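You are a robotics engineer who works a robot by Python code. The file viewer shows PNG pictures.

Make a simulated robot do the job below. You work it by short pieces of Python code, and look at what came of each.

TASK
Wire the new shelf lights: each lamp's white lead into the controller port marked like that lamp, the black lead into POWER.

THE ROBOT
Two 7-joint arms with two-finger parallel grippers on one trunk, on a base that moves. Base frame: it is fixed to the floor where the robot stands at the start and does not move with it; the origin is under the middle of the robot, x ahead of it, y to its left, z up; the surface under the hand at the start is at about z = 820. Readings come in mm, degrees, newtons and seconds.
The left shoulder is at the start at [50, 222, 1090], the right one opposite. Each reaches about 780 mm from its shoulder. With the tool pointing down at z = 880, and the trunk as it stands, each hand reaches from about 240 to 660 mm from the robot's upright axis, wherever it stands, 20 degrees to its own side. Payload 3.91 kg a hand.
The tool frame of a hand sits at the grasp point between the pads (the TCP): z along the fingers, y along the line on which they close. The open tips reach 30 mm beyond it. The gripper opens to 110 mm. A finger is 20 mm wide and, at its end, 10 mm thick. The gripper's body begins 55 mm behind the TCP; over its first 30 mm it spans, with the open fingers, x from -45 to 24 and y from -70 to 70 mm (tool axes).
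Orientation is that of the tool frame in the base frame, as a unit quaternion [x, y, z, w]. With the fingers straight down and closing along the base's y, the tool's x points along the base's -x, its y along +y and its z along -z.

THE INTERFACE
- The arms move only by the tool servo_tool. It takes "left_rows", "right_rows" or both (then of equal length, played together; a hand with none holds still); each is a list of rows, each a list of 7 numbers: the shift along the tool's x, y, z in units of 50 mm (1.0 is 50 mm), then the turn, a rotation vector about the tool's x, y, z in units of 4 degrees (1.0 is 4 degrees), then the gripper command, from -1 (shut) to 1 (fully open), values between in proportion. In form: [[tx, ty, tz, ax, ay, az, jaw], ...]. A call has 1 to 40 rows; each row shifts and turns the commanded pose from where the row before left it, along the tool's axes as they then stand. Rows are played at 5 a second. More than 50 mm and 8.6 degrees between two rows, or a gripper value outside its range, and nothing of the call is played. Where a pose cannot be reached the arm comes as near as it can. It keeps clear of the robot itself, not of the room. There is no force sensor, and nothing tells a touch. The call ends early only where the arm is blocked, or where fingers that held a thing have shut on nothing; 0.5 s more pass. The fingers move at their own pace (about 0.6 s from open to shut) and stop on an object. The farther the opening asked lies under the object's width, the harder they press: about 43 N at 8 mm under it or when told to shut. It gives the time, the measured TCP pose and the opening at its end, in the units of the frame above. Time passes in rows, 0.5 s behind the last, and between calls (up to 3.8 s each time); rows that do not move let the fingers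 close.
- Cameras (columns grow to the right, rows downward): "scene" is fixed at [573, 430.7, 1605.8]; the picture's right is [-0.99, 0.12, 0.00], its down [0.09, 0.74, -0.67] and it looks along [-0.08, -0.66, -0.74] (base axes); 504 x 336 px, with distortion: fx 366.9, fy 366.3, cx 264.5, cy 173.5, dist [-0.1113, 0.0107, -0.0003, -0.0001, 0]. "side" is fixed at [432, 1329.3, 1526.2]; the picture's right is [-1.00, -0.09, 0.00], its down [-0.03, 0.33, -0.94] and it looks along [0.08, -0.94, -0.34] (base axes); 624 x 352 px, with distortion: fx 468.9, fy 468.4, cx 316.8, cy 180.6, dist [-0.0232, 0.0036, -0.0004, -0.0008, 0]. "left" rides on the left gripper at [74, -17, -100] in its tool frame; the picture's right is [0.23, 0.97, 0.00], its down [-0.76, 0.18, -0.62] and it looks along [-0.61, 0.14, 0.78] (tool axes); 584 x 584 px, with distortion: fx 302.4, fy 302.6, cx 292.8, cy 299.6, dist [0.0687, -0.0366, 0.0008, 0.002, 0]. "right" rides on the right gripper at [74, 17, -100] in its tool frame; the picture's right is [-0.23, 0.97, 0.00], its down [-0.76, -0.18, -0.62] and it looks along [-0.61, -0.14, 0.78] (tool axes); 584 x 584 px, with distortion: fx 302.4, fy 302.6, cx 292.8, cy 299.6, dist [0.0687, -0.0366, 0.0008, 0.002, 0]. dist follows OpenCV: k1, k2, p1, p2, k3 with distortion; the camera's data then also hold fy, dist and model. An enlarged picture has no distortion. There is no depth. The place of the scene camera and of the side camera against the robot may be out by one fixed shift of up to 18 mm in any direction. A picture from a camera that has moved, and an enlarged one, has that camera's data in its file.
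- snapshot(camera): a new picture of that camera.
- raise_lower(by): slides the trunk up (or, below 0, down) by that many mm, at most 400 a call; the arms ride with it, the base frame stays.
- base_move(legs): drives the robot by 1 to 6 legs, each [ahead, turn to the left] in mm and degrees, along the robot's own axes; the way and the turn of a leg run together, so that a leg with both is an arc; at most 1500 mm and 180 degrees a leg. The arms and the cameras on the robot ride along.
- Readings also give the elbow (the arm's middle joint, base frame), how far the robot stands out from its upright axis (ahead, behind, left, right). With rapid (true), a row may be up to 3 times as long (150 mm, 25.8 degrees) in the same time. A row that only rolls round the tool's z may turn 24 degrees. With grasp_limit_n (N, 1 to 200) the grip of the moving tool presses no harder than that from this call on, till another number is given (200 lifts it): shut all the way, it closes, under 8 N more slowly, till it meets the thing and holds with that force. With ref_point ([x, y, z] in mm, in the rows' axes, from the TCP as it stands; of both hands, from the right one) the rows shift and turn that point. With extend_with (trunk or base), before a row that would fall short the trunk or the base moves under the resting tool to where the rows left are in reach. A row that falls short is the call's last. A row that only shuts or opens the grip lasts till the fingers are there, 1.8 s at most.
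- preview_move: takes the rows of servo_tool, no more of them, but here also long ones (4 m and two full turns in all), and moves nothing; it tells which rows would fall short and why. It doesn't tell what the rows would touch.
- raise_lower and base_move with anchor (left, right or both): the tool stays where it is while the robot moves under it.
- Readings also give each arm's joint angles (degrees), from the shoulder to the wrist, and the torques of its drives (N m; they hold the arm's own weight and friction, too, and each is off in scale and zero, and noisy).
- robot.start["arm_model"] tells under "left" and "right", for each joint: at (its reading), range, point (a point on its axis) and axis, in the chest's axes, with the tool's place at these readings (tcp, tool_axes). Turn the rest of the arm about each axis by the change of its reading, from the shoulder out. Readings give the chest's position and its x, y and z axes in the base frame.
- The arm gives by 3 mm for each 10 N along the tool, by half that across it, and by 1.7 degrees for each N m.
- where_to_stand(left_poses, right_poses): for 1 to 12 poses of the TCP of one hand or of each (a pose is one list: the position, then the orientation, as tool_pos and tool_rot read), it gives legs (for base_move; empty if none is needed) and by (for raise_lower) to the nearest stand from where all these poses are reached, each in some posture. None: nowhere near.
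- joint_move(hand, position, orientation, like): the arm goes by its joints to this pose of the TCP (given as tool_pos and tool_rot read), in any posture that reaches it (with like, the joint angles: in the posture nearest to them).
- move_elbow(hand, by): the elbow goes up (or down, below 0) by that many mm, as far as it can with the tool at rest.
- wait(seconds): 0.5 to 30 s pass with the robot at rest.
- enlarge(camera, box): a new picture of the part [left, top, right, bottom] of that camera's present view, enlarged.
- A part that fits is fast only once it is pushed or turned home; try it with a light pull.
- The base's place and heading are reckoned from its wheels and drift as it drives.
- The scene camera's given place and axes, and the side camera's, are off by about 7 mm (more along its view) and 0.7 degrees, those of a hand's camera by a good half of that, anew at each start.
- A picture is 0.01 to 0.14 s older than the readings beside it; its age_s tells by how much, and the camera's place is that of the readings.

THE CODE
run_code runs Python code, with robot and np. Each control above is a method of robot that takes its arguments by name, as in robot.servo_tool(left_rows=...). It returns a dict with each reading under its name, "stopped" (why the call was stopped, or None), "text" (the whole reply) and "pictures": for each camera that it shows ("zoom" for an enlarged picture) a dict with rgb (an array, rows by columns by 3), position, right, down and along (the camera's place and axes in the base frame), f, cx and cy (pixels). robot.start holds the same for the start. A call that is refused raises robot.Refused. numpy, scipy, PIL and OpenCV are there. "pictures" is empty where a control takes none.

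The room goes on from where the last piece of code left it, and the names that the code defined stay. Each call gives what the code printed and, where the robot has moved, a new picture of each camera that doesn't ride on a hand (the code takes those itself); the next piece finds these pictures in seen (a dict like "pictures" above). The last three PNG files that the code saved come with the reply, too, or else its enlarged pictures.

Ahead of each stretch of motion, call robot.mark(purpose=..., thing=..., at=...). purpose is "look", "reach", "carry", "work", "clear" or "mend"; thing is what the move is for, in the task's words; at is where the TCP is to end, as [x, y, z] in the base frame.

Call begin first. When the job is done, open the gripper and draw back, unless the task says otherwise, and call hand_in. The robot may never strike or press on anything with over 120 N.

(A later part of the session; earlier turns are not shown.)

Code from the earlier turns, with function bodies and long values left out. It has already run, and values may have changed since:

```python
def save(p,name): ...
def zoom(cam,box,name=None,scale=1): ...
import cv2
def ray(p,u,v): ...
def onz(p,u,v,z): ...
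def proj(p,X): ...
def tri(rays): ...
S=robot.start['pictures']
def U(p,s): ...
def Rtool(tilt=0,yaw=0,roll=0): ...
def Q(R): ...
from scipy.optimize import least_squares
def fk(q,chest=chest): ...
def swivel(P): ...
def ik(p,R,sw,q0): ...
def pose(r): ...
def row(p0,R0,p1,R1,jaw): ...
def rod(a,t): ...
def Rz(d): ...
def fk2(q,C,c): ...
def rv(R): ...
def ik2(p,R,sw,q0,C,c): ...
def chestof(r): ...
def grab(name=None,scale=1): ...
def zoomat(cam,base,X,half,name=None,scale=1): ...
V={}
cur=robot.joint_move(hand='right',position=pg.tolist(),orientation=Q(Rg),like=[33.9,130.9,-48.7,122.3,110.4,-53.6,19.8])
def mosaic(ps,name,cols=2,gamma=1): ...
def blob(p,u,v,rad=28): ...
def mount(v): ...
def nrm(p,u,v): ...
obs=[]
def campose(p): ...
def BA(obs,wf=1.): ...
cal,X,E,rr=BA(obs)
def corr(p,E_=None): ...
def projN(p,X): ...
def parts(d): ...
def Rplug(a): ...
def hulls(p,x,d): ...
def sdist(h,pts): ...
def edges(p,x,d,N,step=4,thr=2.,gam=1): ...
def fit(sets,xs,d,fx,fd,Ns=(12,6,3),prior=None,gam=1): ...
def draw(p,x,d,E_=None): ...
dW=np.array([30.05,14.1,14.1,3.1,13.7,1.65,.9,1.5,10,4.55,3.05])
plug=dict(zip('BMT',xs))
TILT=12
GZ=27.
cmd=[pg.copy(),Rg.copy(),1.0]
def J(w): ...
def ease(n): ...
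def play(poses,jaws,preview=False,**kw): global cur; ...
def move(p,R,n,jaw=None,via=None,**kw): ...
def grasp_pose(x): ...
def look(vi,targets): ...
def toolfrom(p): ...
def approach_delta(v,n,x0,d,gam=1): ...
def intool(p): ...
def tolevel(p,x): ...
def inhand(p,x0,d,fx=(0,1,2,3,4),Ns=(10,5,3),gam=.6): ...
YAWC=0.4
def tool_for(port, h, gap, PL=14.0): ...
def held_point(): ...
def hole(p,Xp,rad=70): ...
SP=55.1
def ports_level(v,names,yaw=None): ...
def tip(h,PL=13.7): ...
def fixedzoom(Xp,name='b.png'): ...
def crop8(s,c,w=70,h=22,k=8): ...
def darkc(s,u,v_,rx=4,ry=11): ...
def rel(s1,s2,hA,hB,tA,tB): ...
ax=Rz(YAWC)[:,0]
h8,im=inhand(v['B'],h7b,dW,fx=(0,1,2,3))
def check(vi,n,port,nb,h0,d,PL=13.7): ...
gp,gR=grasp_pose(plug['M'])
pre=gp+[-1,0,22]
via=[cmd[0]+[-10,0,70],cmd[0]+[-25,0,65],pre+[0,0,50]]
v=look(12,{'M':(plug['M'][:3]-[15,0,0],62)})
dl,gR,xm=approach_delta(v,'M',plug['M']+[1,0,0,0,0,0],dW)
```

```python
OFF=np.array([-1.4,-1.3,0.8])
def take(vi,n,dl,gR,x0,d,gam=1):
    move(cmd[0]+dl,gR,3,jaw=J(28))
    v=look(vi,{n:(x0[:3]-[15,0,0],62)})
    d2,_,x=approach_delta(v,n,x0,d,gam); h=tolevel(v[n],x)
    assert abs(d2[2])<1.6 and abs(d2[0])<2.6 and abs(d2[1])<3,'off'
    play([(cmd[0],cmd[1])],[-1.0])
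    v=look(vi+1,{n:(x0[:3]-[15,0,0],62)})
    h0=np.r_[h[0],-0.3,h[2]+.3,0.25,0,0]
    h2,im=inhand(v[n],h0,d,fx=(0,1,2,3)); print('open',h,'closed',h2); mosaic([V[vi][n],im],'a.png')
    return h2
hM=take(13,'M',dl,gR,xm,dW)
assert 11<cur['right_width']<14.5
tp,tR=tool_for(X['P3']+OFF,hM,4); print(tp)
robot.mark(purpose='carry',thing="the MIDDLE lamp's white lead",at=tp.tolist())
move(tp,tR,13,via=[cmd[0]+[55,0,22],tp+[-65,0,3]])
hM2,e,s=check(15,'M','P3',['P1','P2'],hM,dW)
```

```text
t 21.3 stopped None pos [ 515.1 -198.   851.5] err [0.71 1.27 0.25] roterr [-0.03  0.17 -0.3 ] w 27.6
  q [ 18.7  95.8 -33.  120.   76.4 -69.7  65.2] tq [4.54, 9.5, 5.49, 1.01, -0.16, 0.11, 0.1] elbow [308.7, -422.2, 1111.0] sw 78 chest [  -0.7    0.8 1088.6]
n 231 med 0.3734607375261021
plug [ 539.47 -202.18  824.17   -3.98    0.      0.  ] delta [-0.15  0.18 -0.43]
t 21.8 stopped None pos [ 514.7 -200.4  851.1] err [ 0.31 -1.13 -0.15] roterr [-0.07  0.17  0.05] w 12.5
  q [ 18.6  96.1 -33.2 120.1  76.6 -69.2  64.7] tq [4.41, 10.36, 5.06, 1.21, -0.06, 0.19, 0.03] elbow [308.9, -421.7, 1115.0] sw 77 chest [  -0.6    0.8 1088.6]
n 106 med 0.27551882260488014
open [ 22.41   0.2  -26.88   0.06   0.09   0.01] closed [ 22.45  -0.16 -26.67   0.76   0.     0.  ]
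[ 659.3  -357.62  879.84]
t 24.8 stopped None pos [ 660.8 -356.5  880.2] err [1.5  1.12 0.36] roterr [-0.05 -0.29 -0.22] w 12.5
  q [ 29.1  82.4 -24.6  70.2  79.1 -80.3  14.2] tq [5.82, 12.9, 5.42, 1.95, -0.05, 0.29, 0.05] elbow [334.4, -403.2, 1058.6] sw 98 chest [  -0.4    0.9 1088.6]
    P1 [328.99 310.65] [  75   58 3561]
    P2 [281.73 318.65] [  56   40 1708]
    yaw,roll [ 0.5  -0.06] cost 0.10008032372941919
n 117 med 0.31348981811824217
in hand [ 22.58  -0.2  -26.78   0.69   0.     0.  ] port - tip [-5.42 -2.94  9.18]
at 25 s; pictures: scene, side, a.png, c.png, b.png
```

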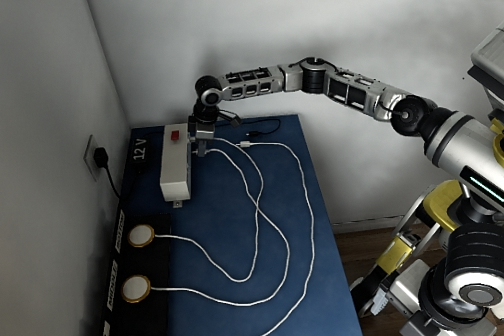

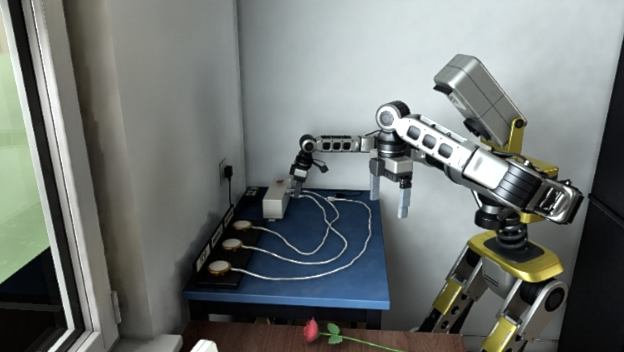

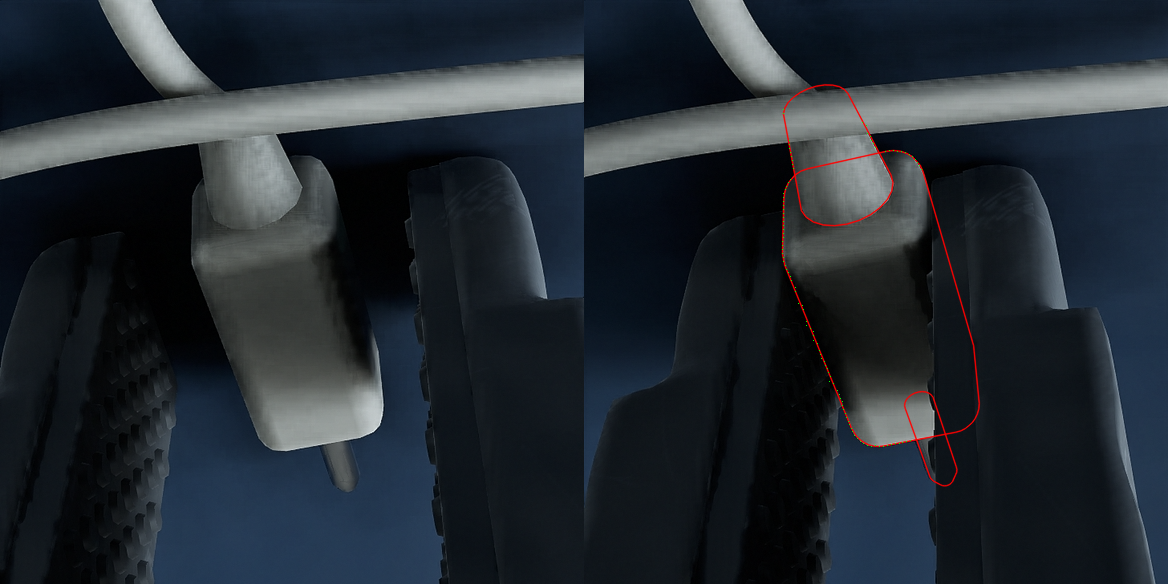

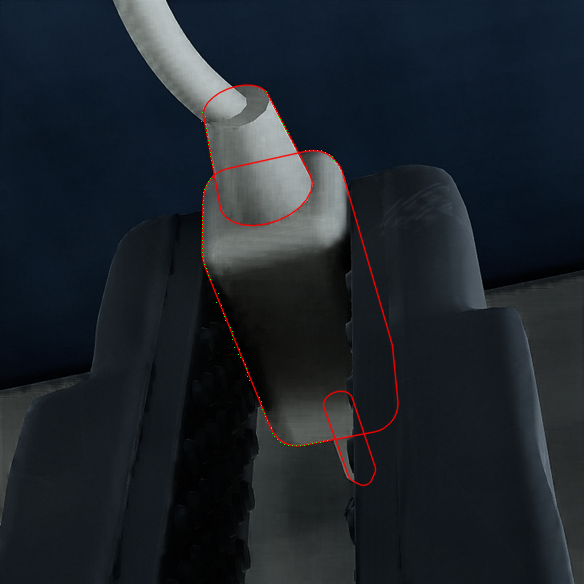

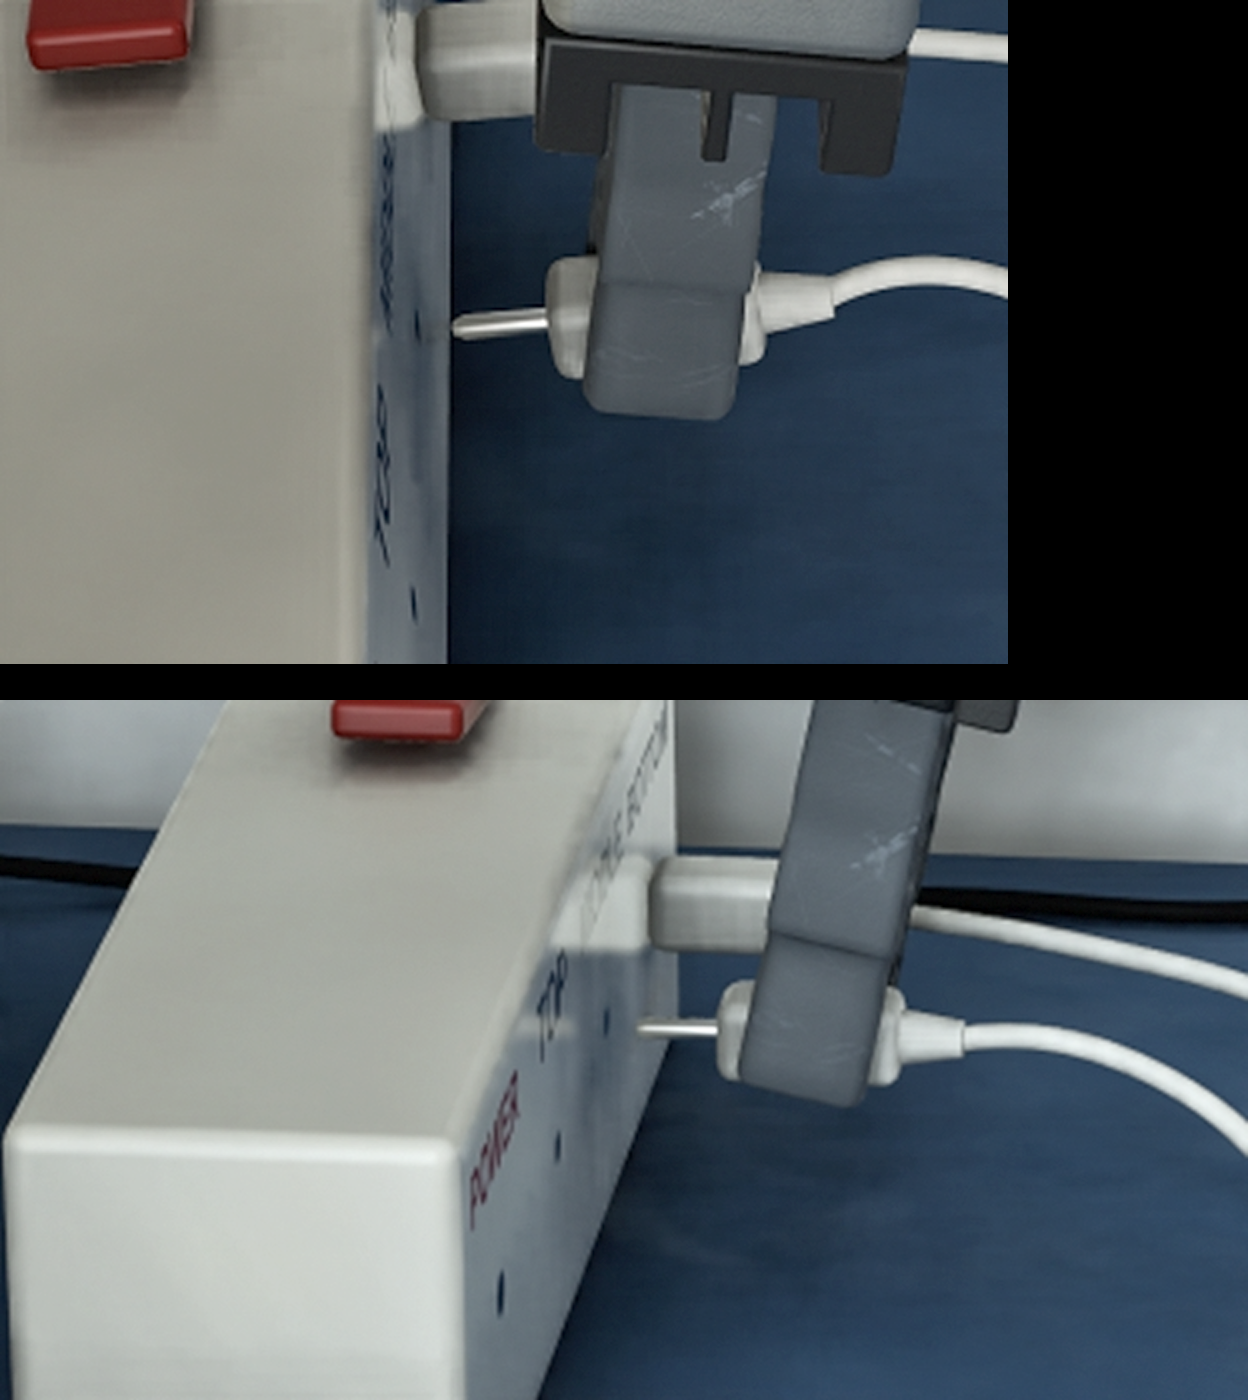

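```python
nrmf=Rz(0.6)[:,0]
for n in ('P1','P2','P3','P4'):
    xy=[o[2] for o in obs if o[0]==2 and o[1]==n][0]; p=corr(V[2][n],E[2]); o,d=ray(p,p['cx']+p['f']*xy[0],p['cy']+p['f']*xy[1])
    Pp=o+d*((X['P3']-o)@nrmf)/(d@nrmf); print(n,Pp)
    if n=='P1': X['P1']=Pp
PY={1:0,2:np.linalg.norm(X['P1']-X['P2'])}; PY[3]=PY[2]+SP; PY[4]=PY[3]+SP; print(PY)
def ports_level(v,names,yaw=None):
    rays=[]
    for n in names:
        uv,st=hole(v[n],X[n]); rays.append((int(n[1]),)+ray(intool(v[n]),*uv)); print('   ',n,uv,st)
    a,b=toolfrom(v['full']); M=Rtool(TILT)@b.T
    def P(x,i): return x[:3]-PY[i]*(M@Rz(x[3])@rod([1,0,0],np.radians(x[4])))[:,1]
    def f(x): return np.concatenate([np.cross(P(x,i)-o,d)/.03 for i,o,d in rays]+[[(x[3]-YAWC)/.3,x[4]/.2]])
    r=least_squares(f,np.r_[M@(X['P1']-a),YAWC,0])
    return {'P%d'%i:P(r.x,i) for i in (1,2,3,4)},M
PLv,M=ports_level(V[15],['P1','P2']); print(M.T@(PLv['P3']-tip(hM2)))
def fine(s,a=(209,162),b=(303,161),name='a.png'):
    hA=darkc(s[0],*a); hB=darkc(s[1],*b); hA=darkc(s[0],*hA); hB=darkc(s[1],*hB)
    i1,o1=crop8(s[0],hA+[45,0]); i2,o2=crop8(s[1],hB+[45,0]); mosaic([i1,i2],name,1)
    print('holes in crop',(hA-o1+.5)*8,(hB-o2+.5)*8+[0,352])
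    return lambda tA,tB: rel(s[0],s[1],hA,hB,np.array(tA)/8-.5+o1,(np.array(tB)-[0,352])/8-.5+o2)
fr=fine(s)
```

```text
P1 [ 699.94 -241.24  852.72]
P2 [ 700.57 -301.31  852.55]
P3 [ 701.15 -356.48  852.36]
P4 [ 701.73 -411.59  852.31]
{1: 0, 2: np.float64(60.0717976819145), 3: np.float64(115.1717976819145), 4: np.float64(170.2717976819145)}
    P1 [336.5  311.32] [  98   58 4318]
    P2 [281.73 318.65] [  56   40 1708]
[ 4.18 -0.49  1.29]
holes in crop [204.72 183.61] [210.36 534.36]
at 25 s; pictures: a.png
```

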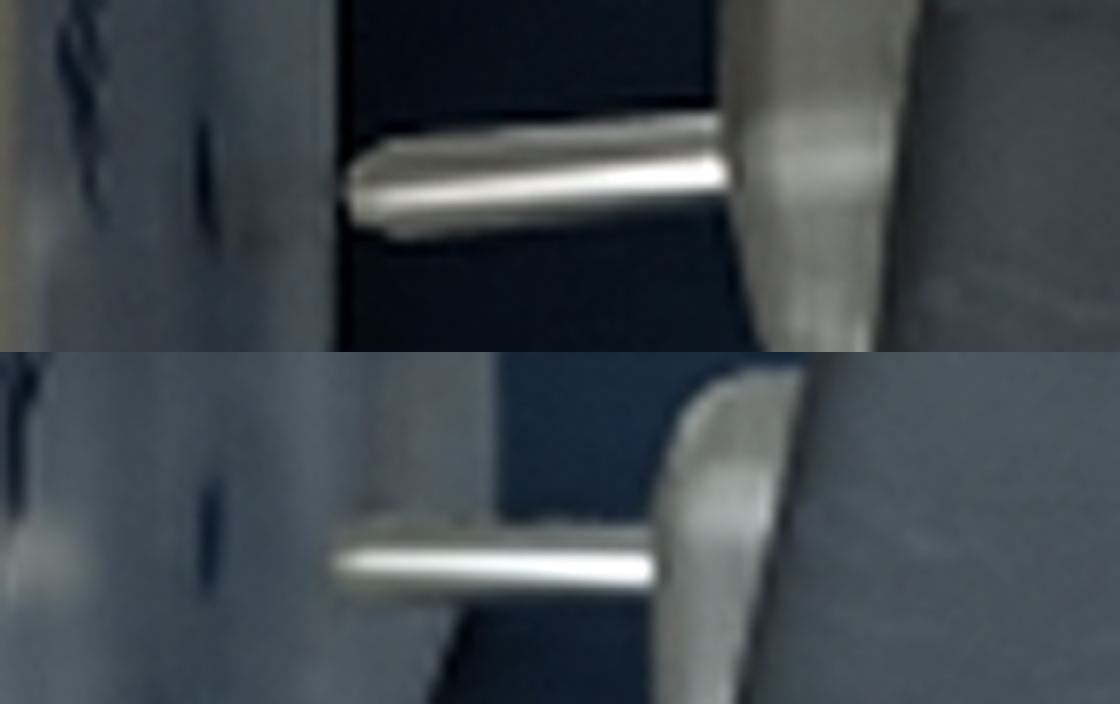

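```python
fr((346,192),(333,557))
def insert(gap,dy,dz,PL=14.,over=6.8):
    p0=cmd[0].copy(); lat=np.array([0,dy,dz]); R=cmd[1]
    play([(p0+lat*.8+ax*gap*.3,R),(p0+lat+ax*gap*.65,R),(p0+lat+ax*(gap+.5),R),(p0+lat+ax*(gap+3.5),R)],[-1.]*4)
    assert cur['right_joint torques'][5]<1.2,'resists'
    move(p0+lat+ax*(gap+PL+over),R,6)
robot.mark(purpose='work',thing="the MIDDLE lamp's white lead into the MIDDLE port",at=(cmd[0]+19*ax).tolist())
insert(4.9,-0.25,0.8)
hM3,e,s=check(16,'M','P3',['P1','P2'],hM2,dW)
```

```text
hole [ 692.27 -340.35  866.16] hole-tip [ 4.89 -0.18  0.78] 4.521561454427988 4.635895721509825
t 25.9 stopped None pos [ 667.6 -357.7  879.9] err [-0.1   0.11 -0.74] roterr [-0.07 -0.06 -0.11] w 12.5
  q [ 33.3  79.2 -24.6  66.8  75.6 -82.9  11.8] tq [7.29, 12.71, 5.56, 1.14, -0.57, 0.3, 0.06] elbow [338.5, -393.1, 1045.2] sw 103 chest [  -0.7    1.  1088.6]
t 27.4 stopped None pos [ 678.6 -357.4  881.6] err [-6.4   0.29  0.96] roterr [0.03 1.09 0.13] w 12.5
  q [ 41.   74.1 -25.7  60.4  69.9 -87.2   8. ] tq [11.29, 11.79, 7.16, 2.41, -1.1, 3.49, 0.07] elbow [357.3, -375.9, 1033.3] sw 110 chest [  -0.8    1.  1090.2]
    P1 [349.05 306.9 ] [ 109   57 4762]
    P2 [286.22 301.86] [  61   40 1861]
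n 119 med 0.44895082500195826
in hand [ 22.53  -0.25 -26.73   0.55   0.     0.  ] port - tip [-14.78  -0.24   0.69]
at 27 s; pictures: scene, side, c.png, b.png
```

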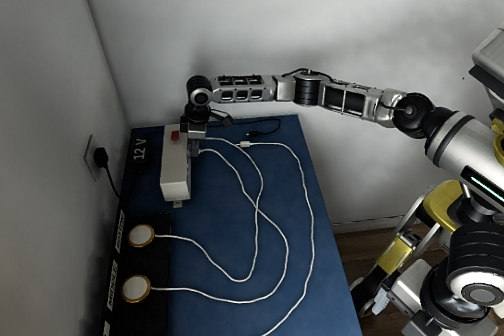

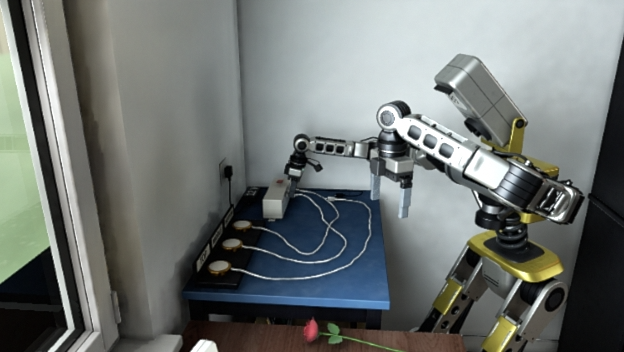

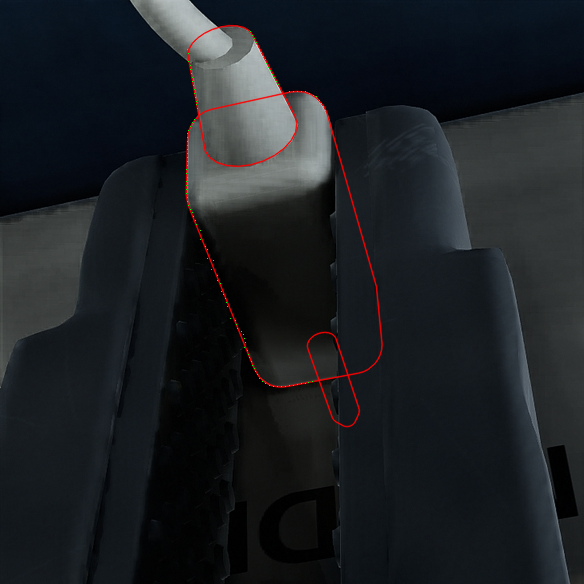

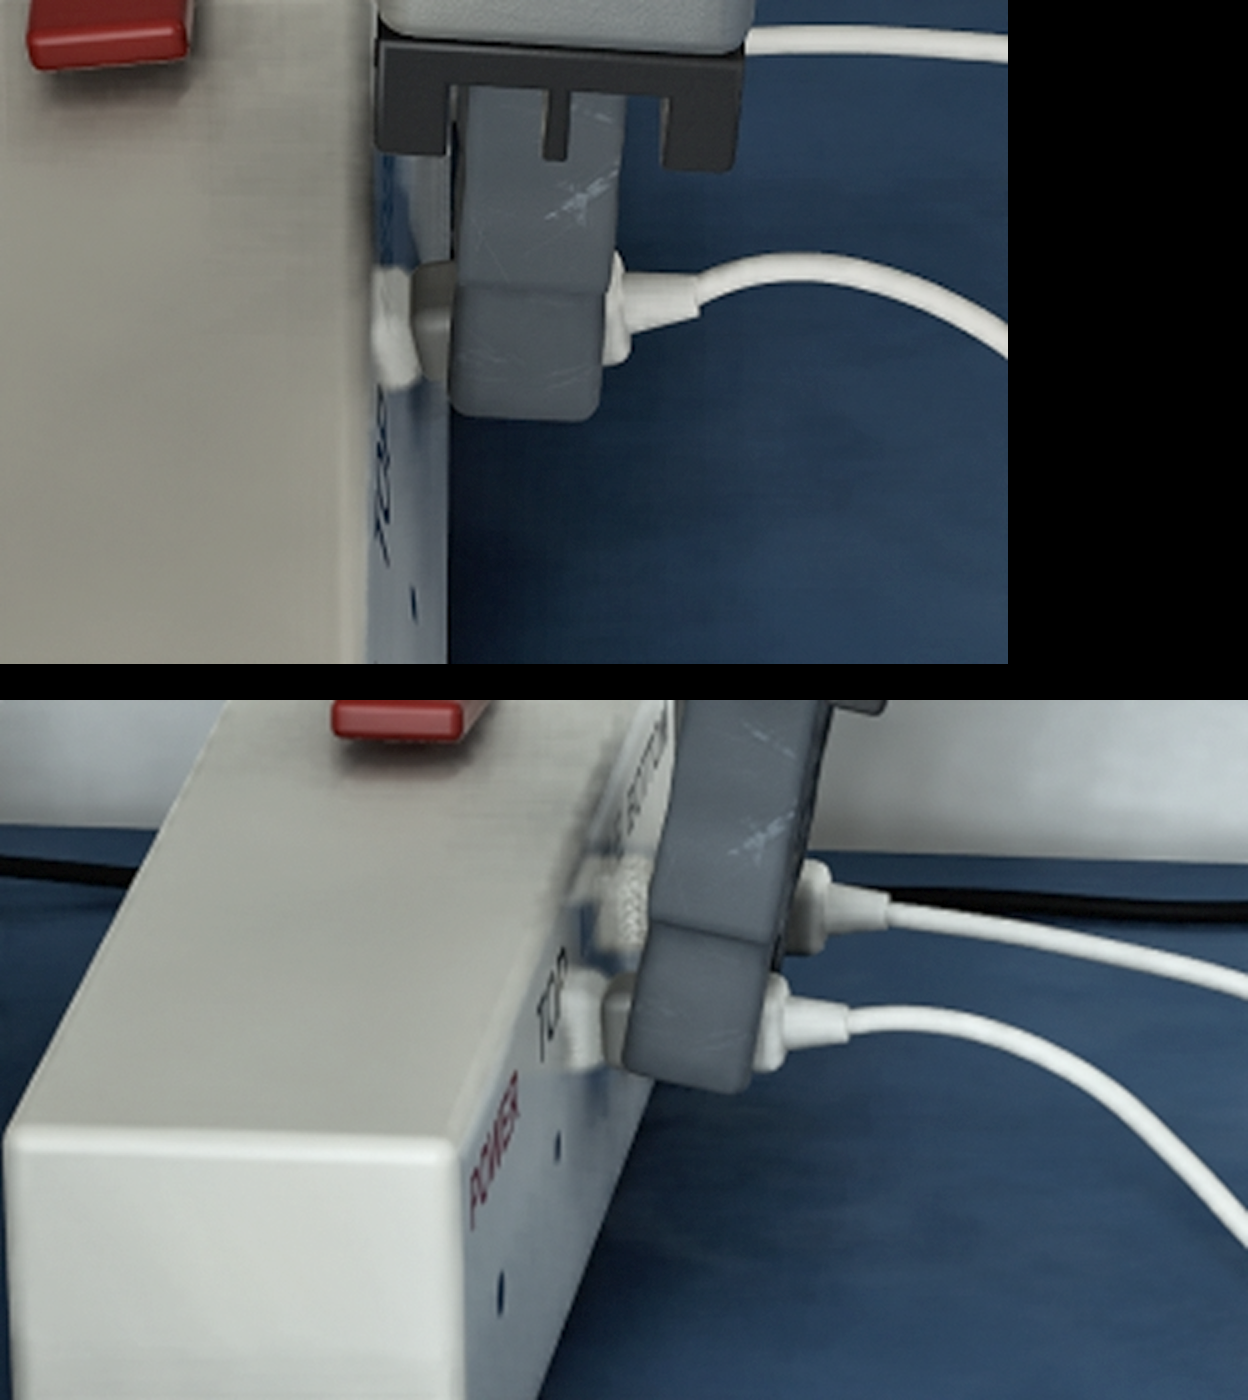

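```python
move(cmd[0]-8.2*ax,cmd[1],3)
hM4,e,s=check(17,'M','P3',['P1','P2'],hM2,dW)
t1=zoomat('scene',S['scene'],np.array([535,-385,835]),42); t2=zoomat('side',S['side'],np.array([535,-385,835]),42)
mosaic([cv2.resize(t['rgb'],None,fx=2,fy=2,interpolation=cv2.INTER_CUBIC) for t in (t1,t2)],'a.png',1,.8)
```

```text
t 28.3 stopped None pos [ 679.3 -357.3  880. ] err [ 2.5   0.45 -0.64] roterr [ 0.03 -0.4   0.02] w 12.5
  q [ 37.5  76.2 -24.8  63.4  72.  -84.7   9.9] tq [6.14, 12.45, 4.84, 2.61, 0.23, -0.73, 0.05] elbow [352.4, -384.7, 1035.8] sw 107 chest [   0.6    0.1 1089.6]
    P1 [351.68 312.87] [ 108   59 4893]
    P2 [282.39 309.16] [  61   41 1902]
n 119 med 0.27705438160271
in hand [ 22.56  -0.25 -26.74   0.55   0.     0.  ] port - tip [-14.63  -0.18   0.32]
at 28 s; pictures: scene, side, c.png, b.png, a.png
```

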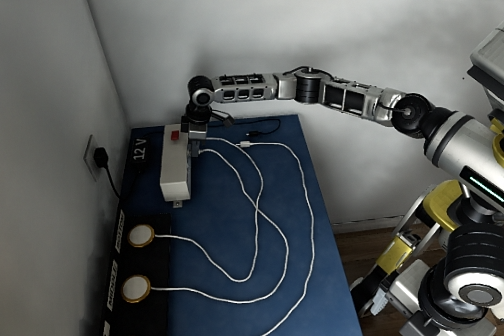

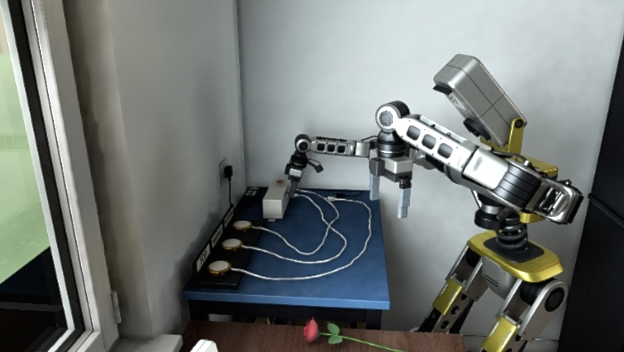

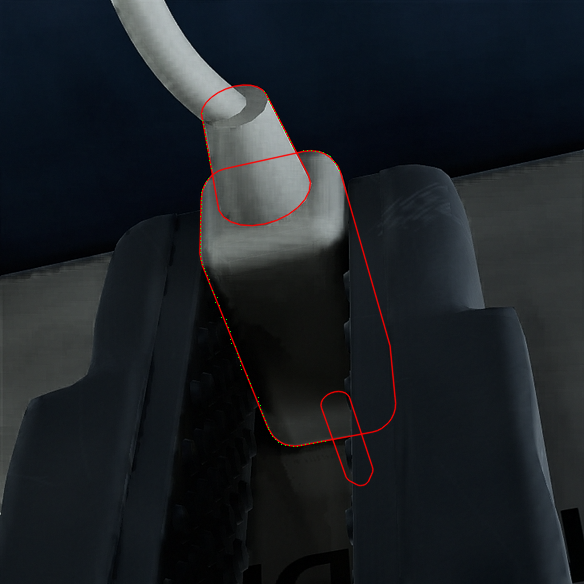

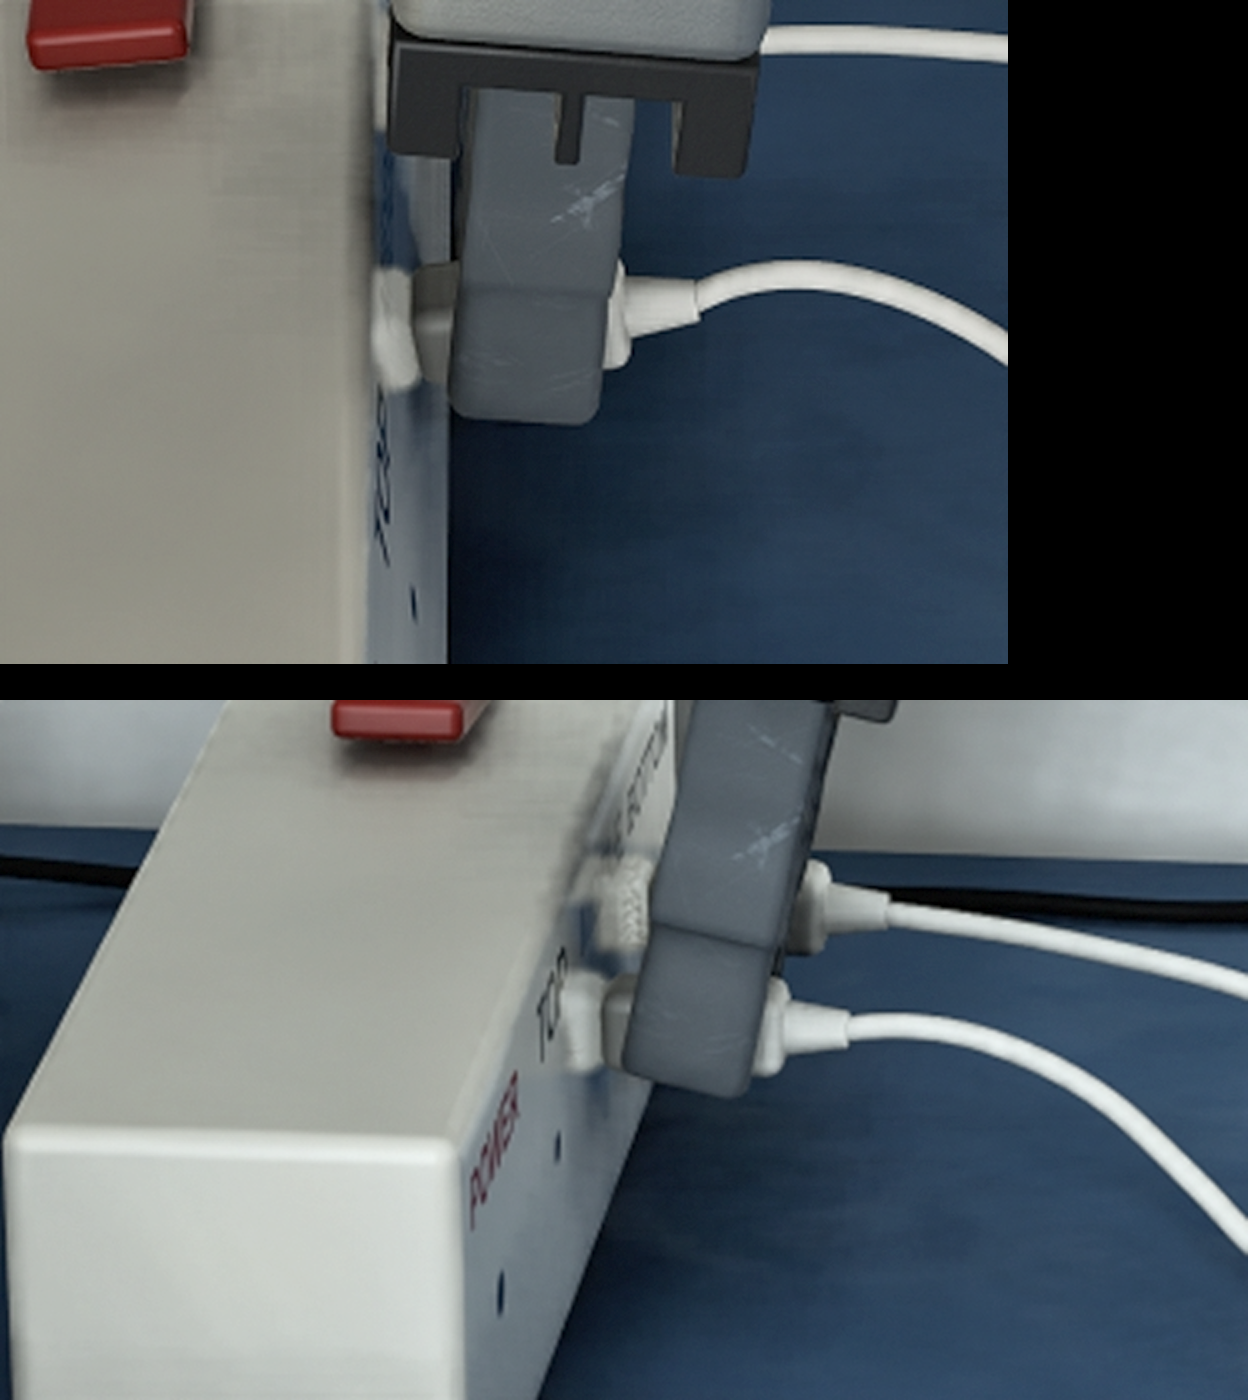

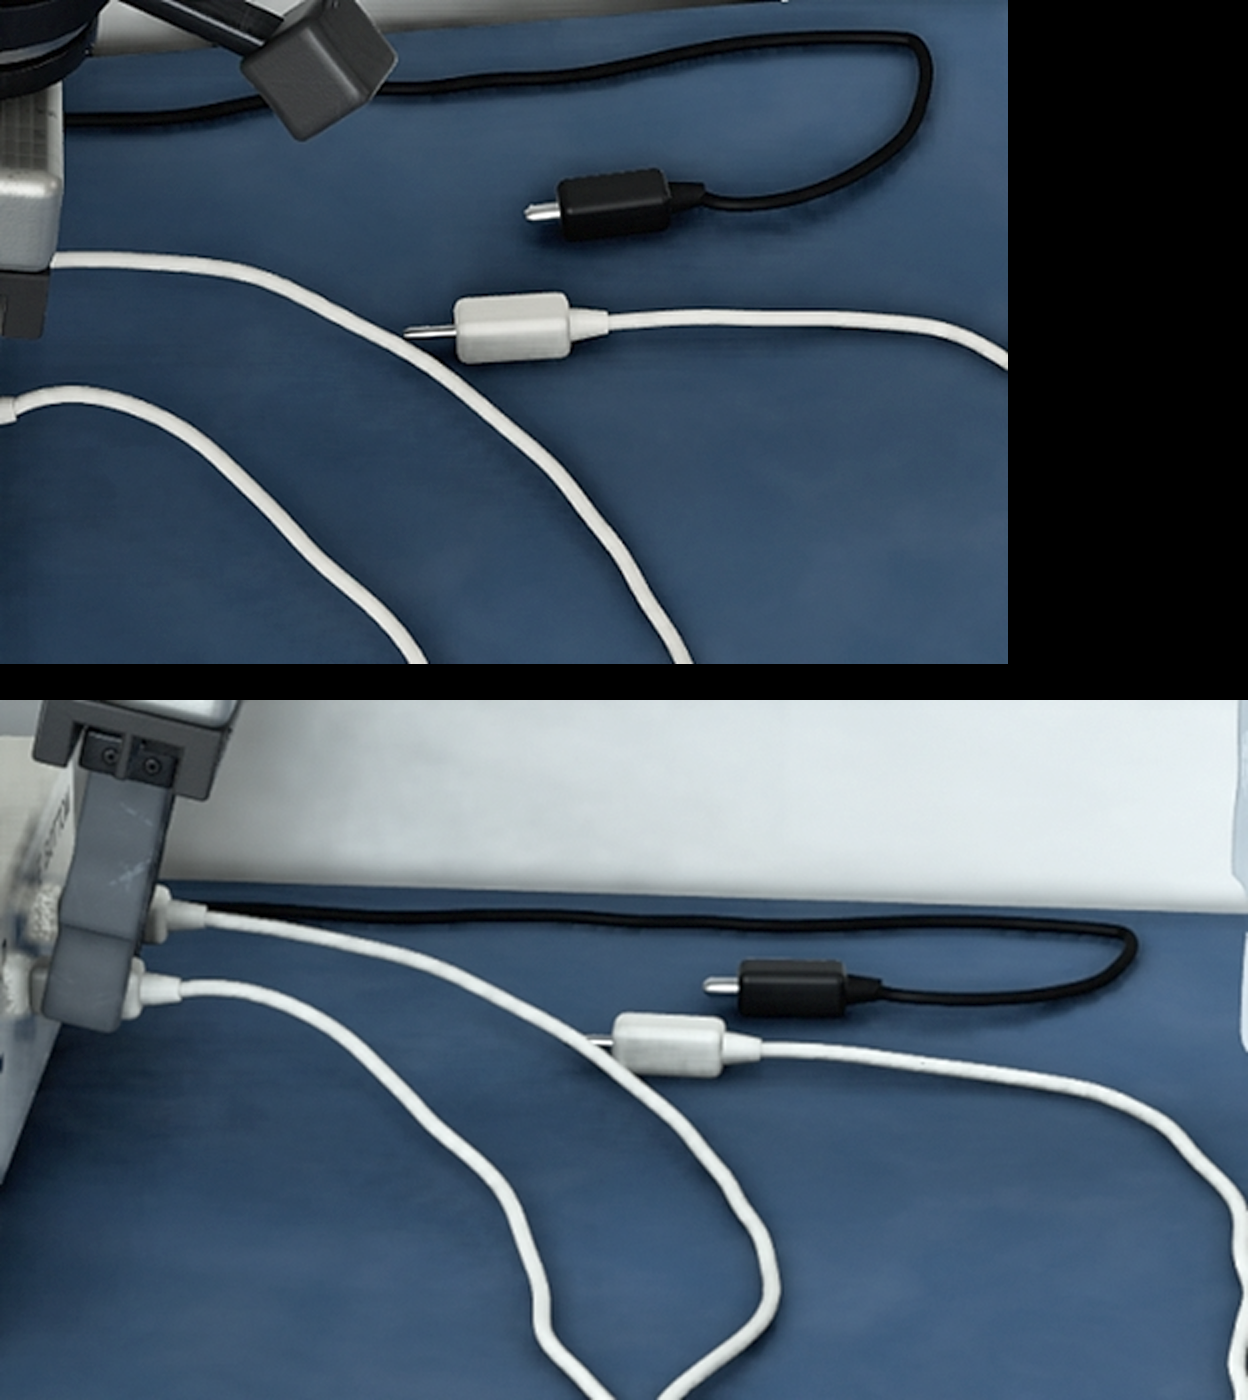

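```python
robot.mark(purpose='clear',thing="the MIDDLE lamp's white lead",at=cmd[0].tolist())
play([(cmd[0],cmd[1])],[J(34)])
GB=18.
gp,gR=grasp_pose(plug['T']); pre=gp+OFF+[-1,0,22]
robot.mark(purpose='reach',thing="the TOP lamp's white lead",at=gp.tolist())
via=[cmd[0]+[-8,0,60],cmd[0]+[-30,0,60],pre+[0,0,55]]
move(pre,gR,11,via=via)
v=look(18,{'T':(plug['T'][:3]-[15,0,0],62),'K':(np.array([500,-445,825]),75)})
dl,gR,xt=approach_delta(v,'T',plug['T']+[1,0,0,0,0,0],dW)
mosaic([v['K'],V[2]['K']],'b.png',gamma=.6)
```

```text
t 28.8 stopped None pos [ 675.9 -358.9  881.8] err [-0.9  -1.15  1.16] roterr [0.04 0.07 0.02] w 33.8
  q [ 37.5  76.3 -24.8  63.4  72.1 -85.1   9.8] tq [6.93, 11.79, 5.13, 2.8, 0.02, 0.24, 0.06] elbow [351.2, -384.2, 1038.9] sw 107 chest [  -1.4   -0.5 1089.9]
t 31.5 stopped None pos [ 522.1 -403.8  871.6] err [-1.12 -0.82 -1.55] roterr [ 0.05 -0.06  0.16] w 33.8
  q [ 33.6 118.7 -66.5 100.4 107.7 -47.4  15. ] tq [0.97, 10.97, 5.1, -1.02, -0.09, 0.11, 0.06] elbow [234.2, -433.6, 1199.4] sw 53 chest [  -1.4   -0.4 1089.9]
n 226 med 0.2304904796784797
plug [ 551.36 -403.88  824.34   -1.89    0.      0.  ] delta [  3.     1.5  -20.35]
at 31 s; pictures: scene, side, a.png, b.png
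```

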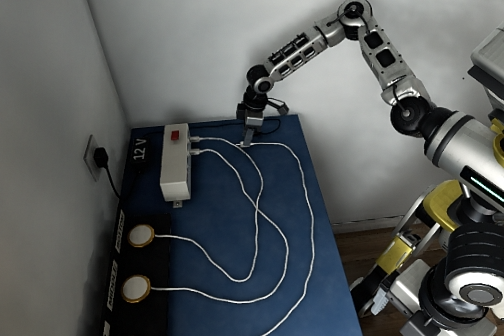

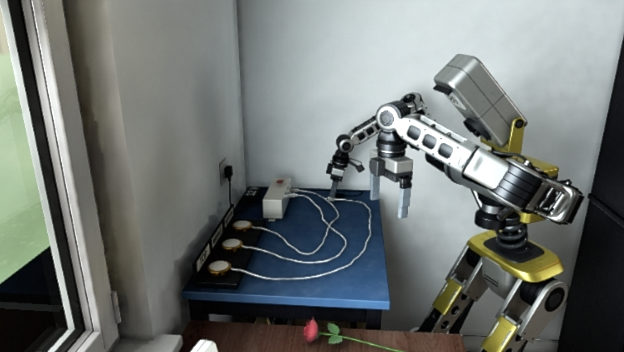

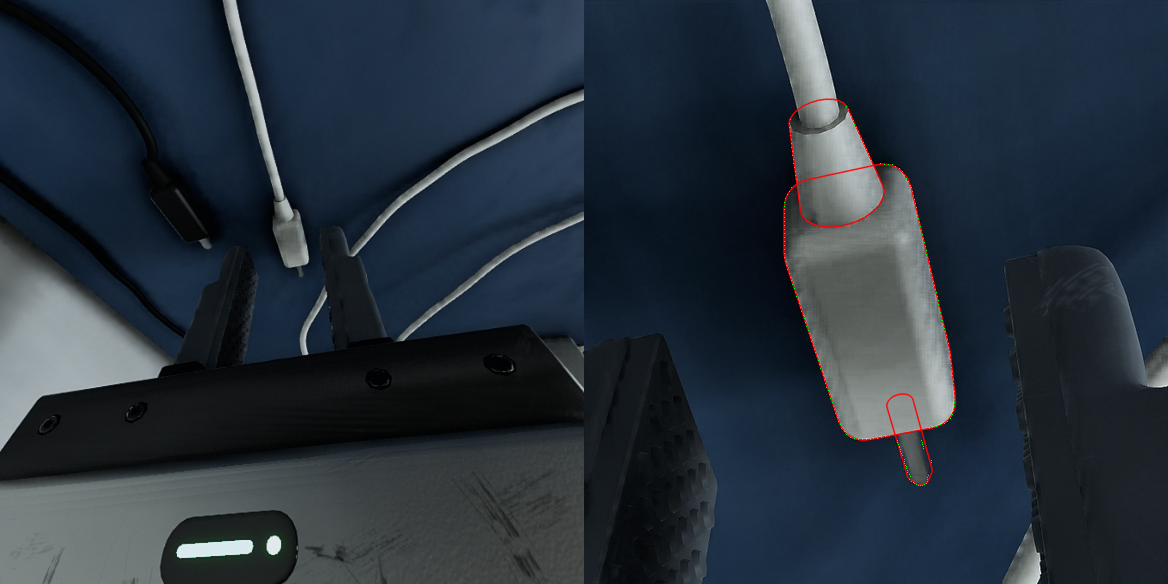

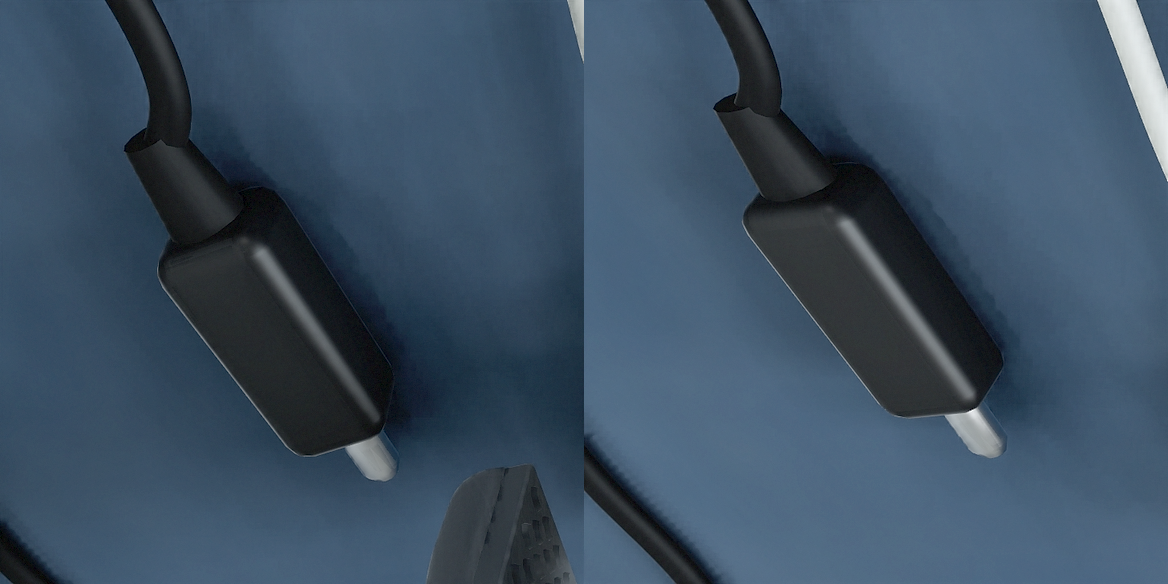

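```python
hT=take(19,'T',dl+[-.5,-.5,0],gR,xt,dW)
assert 11<cur['right_width']<14.5
OFF=np.array([-0.7,-1.5,1.4])
tp,tR=tool_for(X['P2']+OFF,hT,4.5); print(tp)
robot.mark(purpose='carry',thing="the TOP lamp's white lead",at=tp.tolist())
move(tp,tR,14,via=[cmd[0]+[-5,0,70],[565,-300,915],tp+[-45,0,0]])
def check1(vi,n,port,nb,h0,d,PL=13.7,gam=.6):
    hp=cmd[0]+cmd[1]@Rtool(TILT).T@(h0[:3]-[15,0,0])
    v=look(vi,{n:(hp,62),**{k:(X[k],49) for k in nb}})
    h,im=inhand(v[n],h0,d,fx=(0,1,2,3),gam=gam); print('in hand',h)
    a,b=toolfrom(v['full']); M=Rtool(TILT)@b.T
    for k in nb:
        uv,st=hole(v[k],X[k]); o,dd=ray(intool(v[k]),*uv)
        o=M.T@(o-tip(h,PL))+(PY[int(k[1])]-PY[int(port[1])])*Rz(YAWC)[:,1]; dd=M.T@dd
        for z in (-1,0,1): print('   port - tip on the ray of',k,o+dd*(z-o[2])/dd[2])
    mosaic([v['full'],im],'c.png',gamma=.7)
    return h,fixedzoom(X[port],'b.png')
hT2,s=check1(21,'T','P2',['P1'],hT,dW)
fr=fine(s,(207,162),(302,161))
```

```text
t 32.5 stopped None pos [ 526.4 -402.   853.7] err [ 0.69 -0.02  0.9 ] roterr [ 0.    0.05 -0.3 ] w 27.5
  q [ 32.5 116.4 -67.5  99.8 105.9 -45.2  16.9] tq [1.38, 11.12, 4.39, -1.14, -0.05, 0.3, -0.01] elbow [242.1, -432.9, 1190.2] sw 52 chest [  -1.4   -0.5 1089.9]
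n 242 med 0.29000598400848787
plug [ 551.35 -402.67  823.52   -1.72    0.      0.  ] delta [ 0.71 -0.82 -2.05]
Traceback (most recent call last):
  File "code32", line 2, in <module>
    hT=take(19,'T',dl+[-.5,-.5,0],gR,xt,dW)
  File "code27", line 7, in take
    assert abs(d2[2])<1.6 and abs(d2[0])<2.6 and abs(d2[1])<3,'off'
           ^^^^^^^^^^^^^^^^^^^^^^^^^^^^^^^^^^^^^^^^^^^^^^^^^^
AssertionError: off
at 33 s; pictures: scene, side, a.png
```

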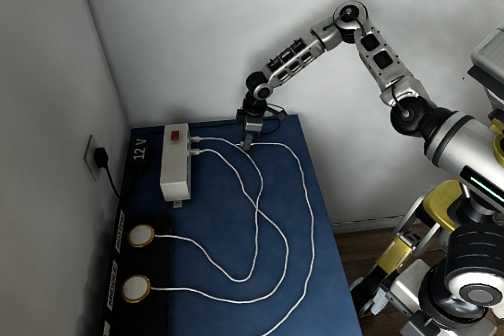

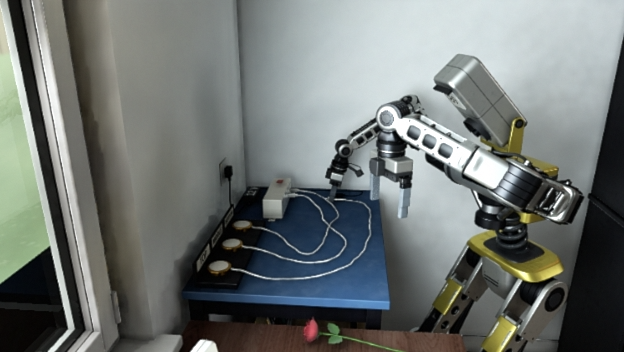

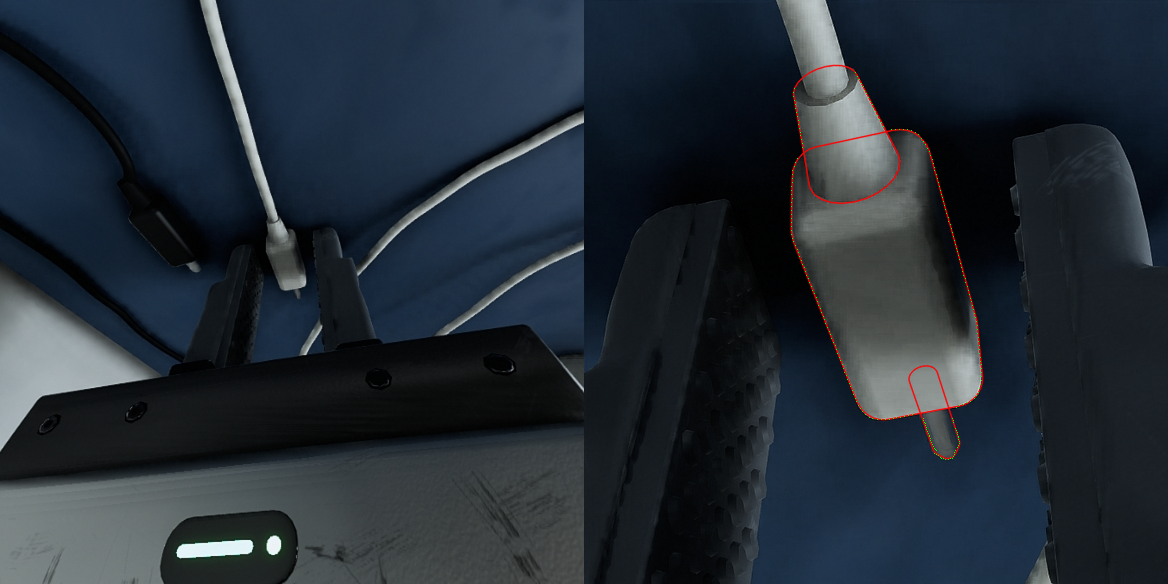

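```python
def shut(vi,n,d2,x0,d,gam=.6):
    p=cmd[0]+d2
    play([(p,cmd[1]),(p,cmd[1])],[J(21),-1.0])
    v=look(vi,{n:(x0[:3]-[15,0,0],62)})
    h0=np.r_[GB+GZ*np.sin(np.radians(TILT)),-0.3,-GZ*np.cos(np.radians(TILT)),0.3,0,0]
    h2,im=inhand(v[n],h0,d,fx=(0,1,2,3),Ns=(18,10,5,3),gam=gam); print('closed',h2); mosaic([v['full'],im],'a.png')
    return h2
def check1(vi,n,port,nb,h0,d,PL=13.7,gam=.6):
    hp=cmd[0]+cmd[1]@Rtool(TILT).T@(h0[:3]-[15,0,0])
    v=look(vi,{n:(hp,62),**{k:(X[k],49) for k in nb}})
    h,im=inhand(v[n],h0,d,fx=(0,1,2,3),gam=gam); print('in hand',h)
    a,b=toolfrom(v['full']); M=Rtool(TILT)@b.T
    for k in nb:
        uv,st=hole(v[k],X[k]); o,dd=ray(intool(v[k]),*uv)
        o=M.T@(o-tip(h,PL))+(PY[int(k[1])]-PY[int(port[1])])*Rz(YAWC)[:,1]; dd=M.T@dd
        for z in (-1,0,1): print('   port - tip on the ray of',k,o+dd*(z-o[2])/dd[2])
    mosaic([v['full'],im],'c.png',gamma=.7)
    return h,fixedzoom(X[port],'b.png')
hT=shut(20,'T',np.array([0.4,-0.8,-2.0]),xt,dW)
assert 11<cur['right_width']<14.5 and abs(hT[0]-23.7)<2 and abs(hT[2]+26.6)<1.5
OFF=np.array([-0.7,-1.5,1.4])
tp,tR=tool_for(X['P2']+OFF,hT,4.5); print(tp)
robot.mark(purpose='carry',thing="the TOP lamp's white lead",at=tp.tolist())
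move(tp,tR,14,via=[cmd[0]+[-5,0,70],[565,-300,915],tp+[-45,0,0]])
hT2,s=check1(21,'T','P2',['P1'],hT,dW)
fr=fine(s,(207,162),(302,161))
```

```text
t 33.2 stopped None pos [ 526.5 -401.3  850.8] err [0.39 1.48 0.  ] roterr [ 0.    0.05 -0.3 ] w 12.7
  q [ 32.4 116.2 -67.6  99.5 105.8 -45.   16.9] tq [1.17, 10.87, 4.06, -0.54, -0.08, 0.33, 0.09] elbow [242.2, -435.5, 1190.9] sw 52 chest [  -1.6   -0.4 1090. ]
n 113 med 0.27522974659467536
closed [ 24.28  -0.28 -27.16   0.24   0.     0.  ]
[ 657.07 -302.72  881.12]
t 36.5 stopped None pos [ 657.6 -301.4  880.6] err [ 0.53  1.32 -0.52] roterr [-0.04  0.18  0.19] w 12.7
  q [ 33.4  77.7 -25.2  77.   73.6 -85.1  21.9] tq [6.99, 10.99, 5.43, 2.31, -0.07, 0.31, 0.01] elbow [343.4, -392.2, 1040.9] sw 103 chest [  -1.5   -0.5 1089.9]
n 115 med 0.30435296815056745
in hand [ 24.3   -0.21 -27.16   0.39   0.     0.  ]
   port - tip on the ray of P1 [ 6.56 -1.44 -1.  ]
   port - tip on the ray of P1 [ 5.32 -1.8   0.  ]
   port - tip on the ray of P1 [ 4.09 -2.16  1.  ]
holes in crop [210.71 186.07] [208.53 536.24]
at 36 s; pictures: scene, side, c.png, b.png, a.png
```

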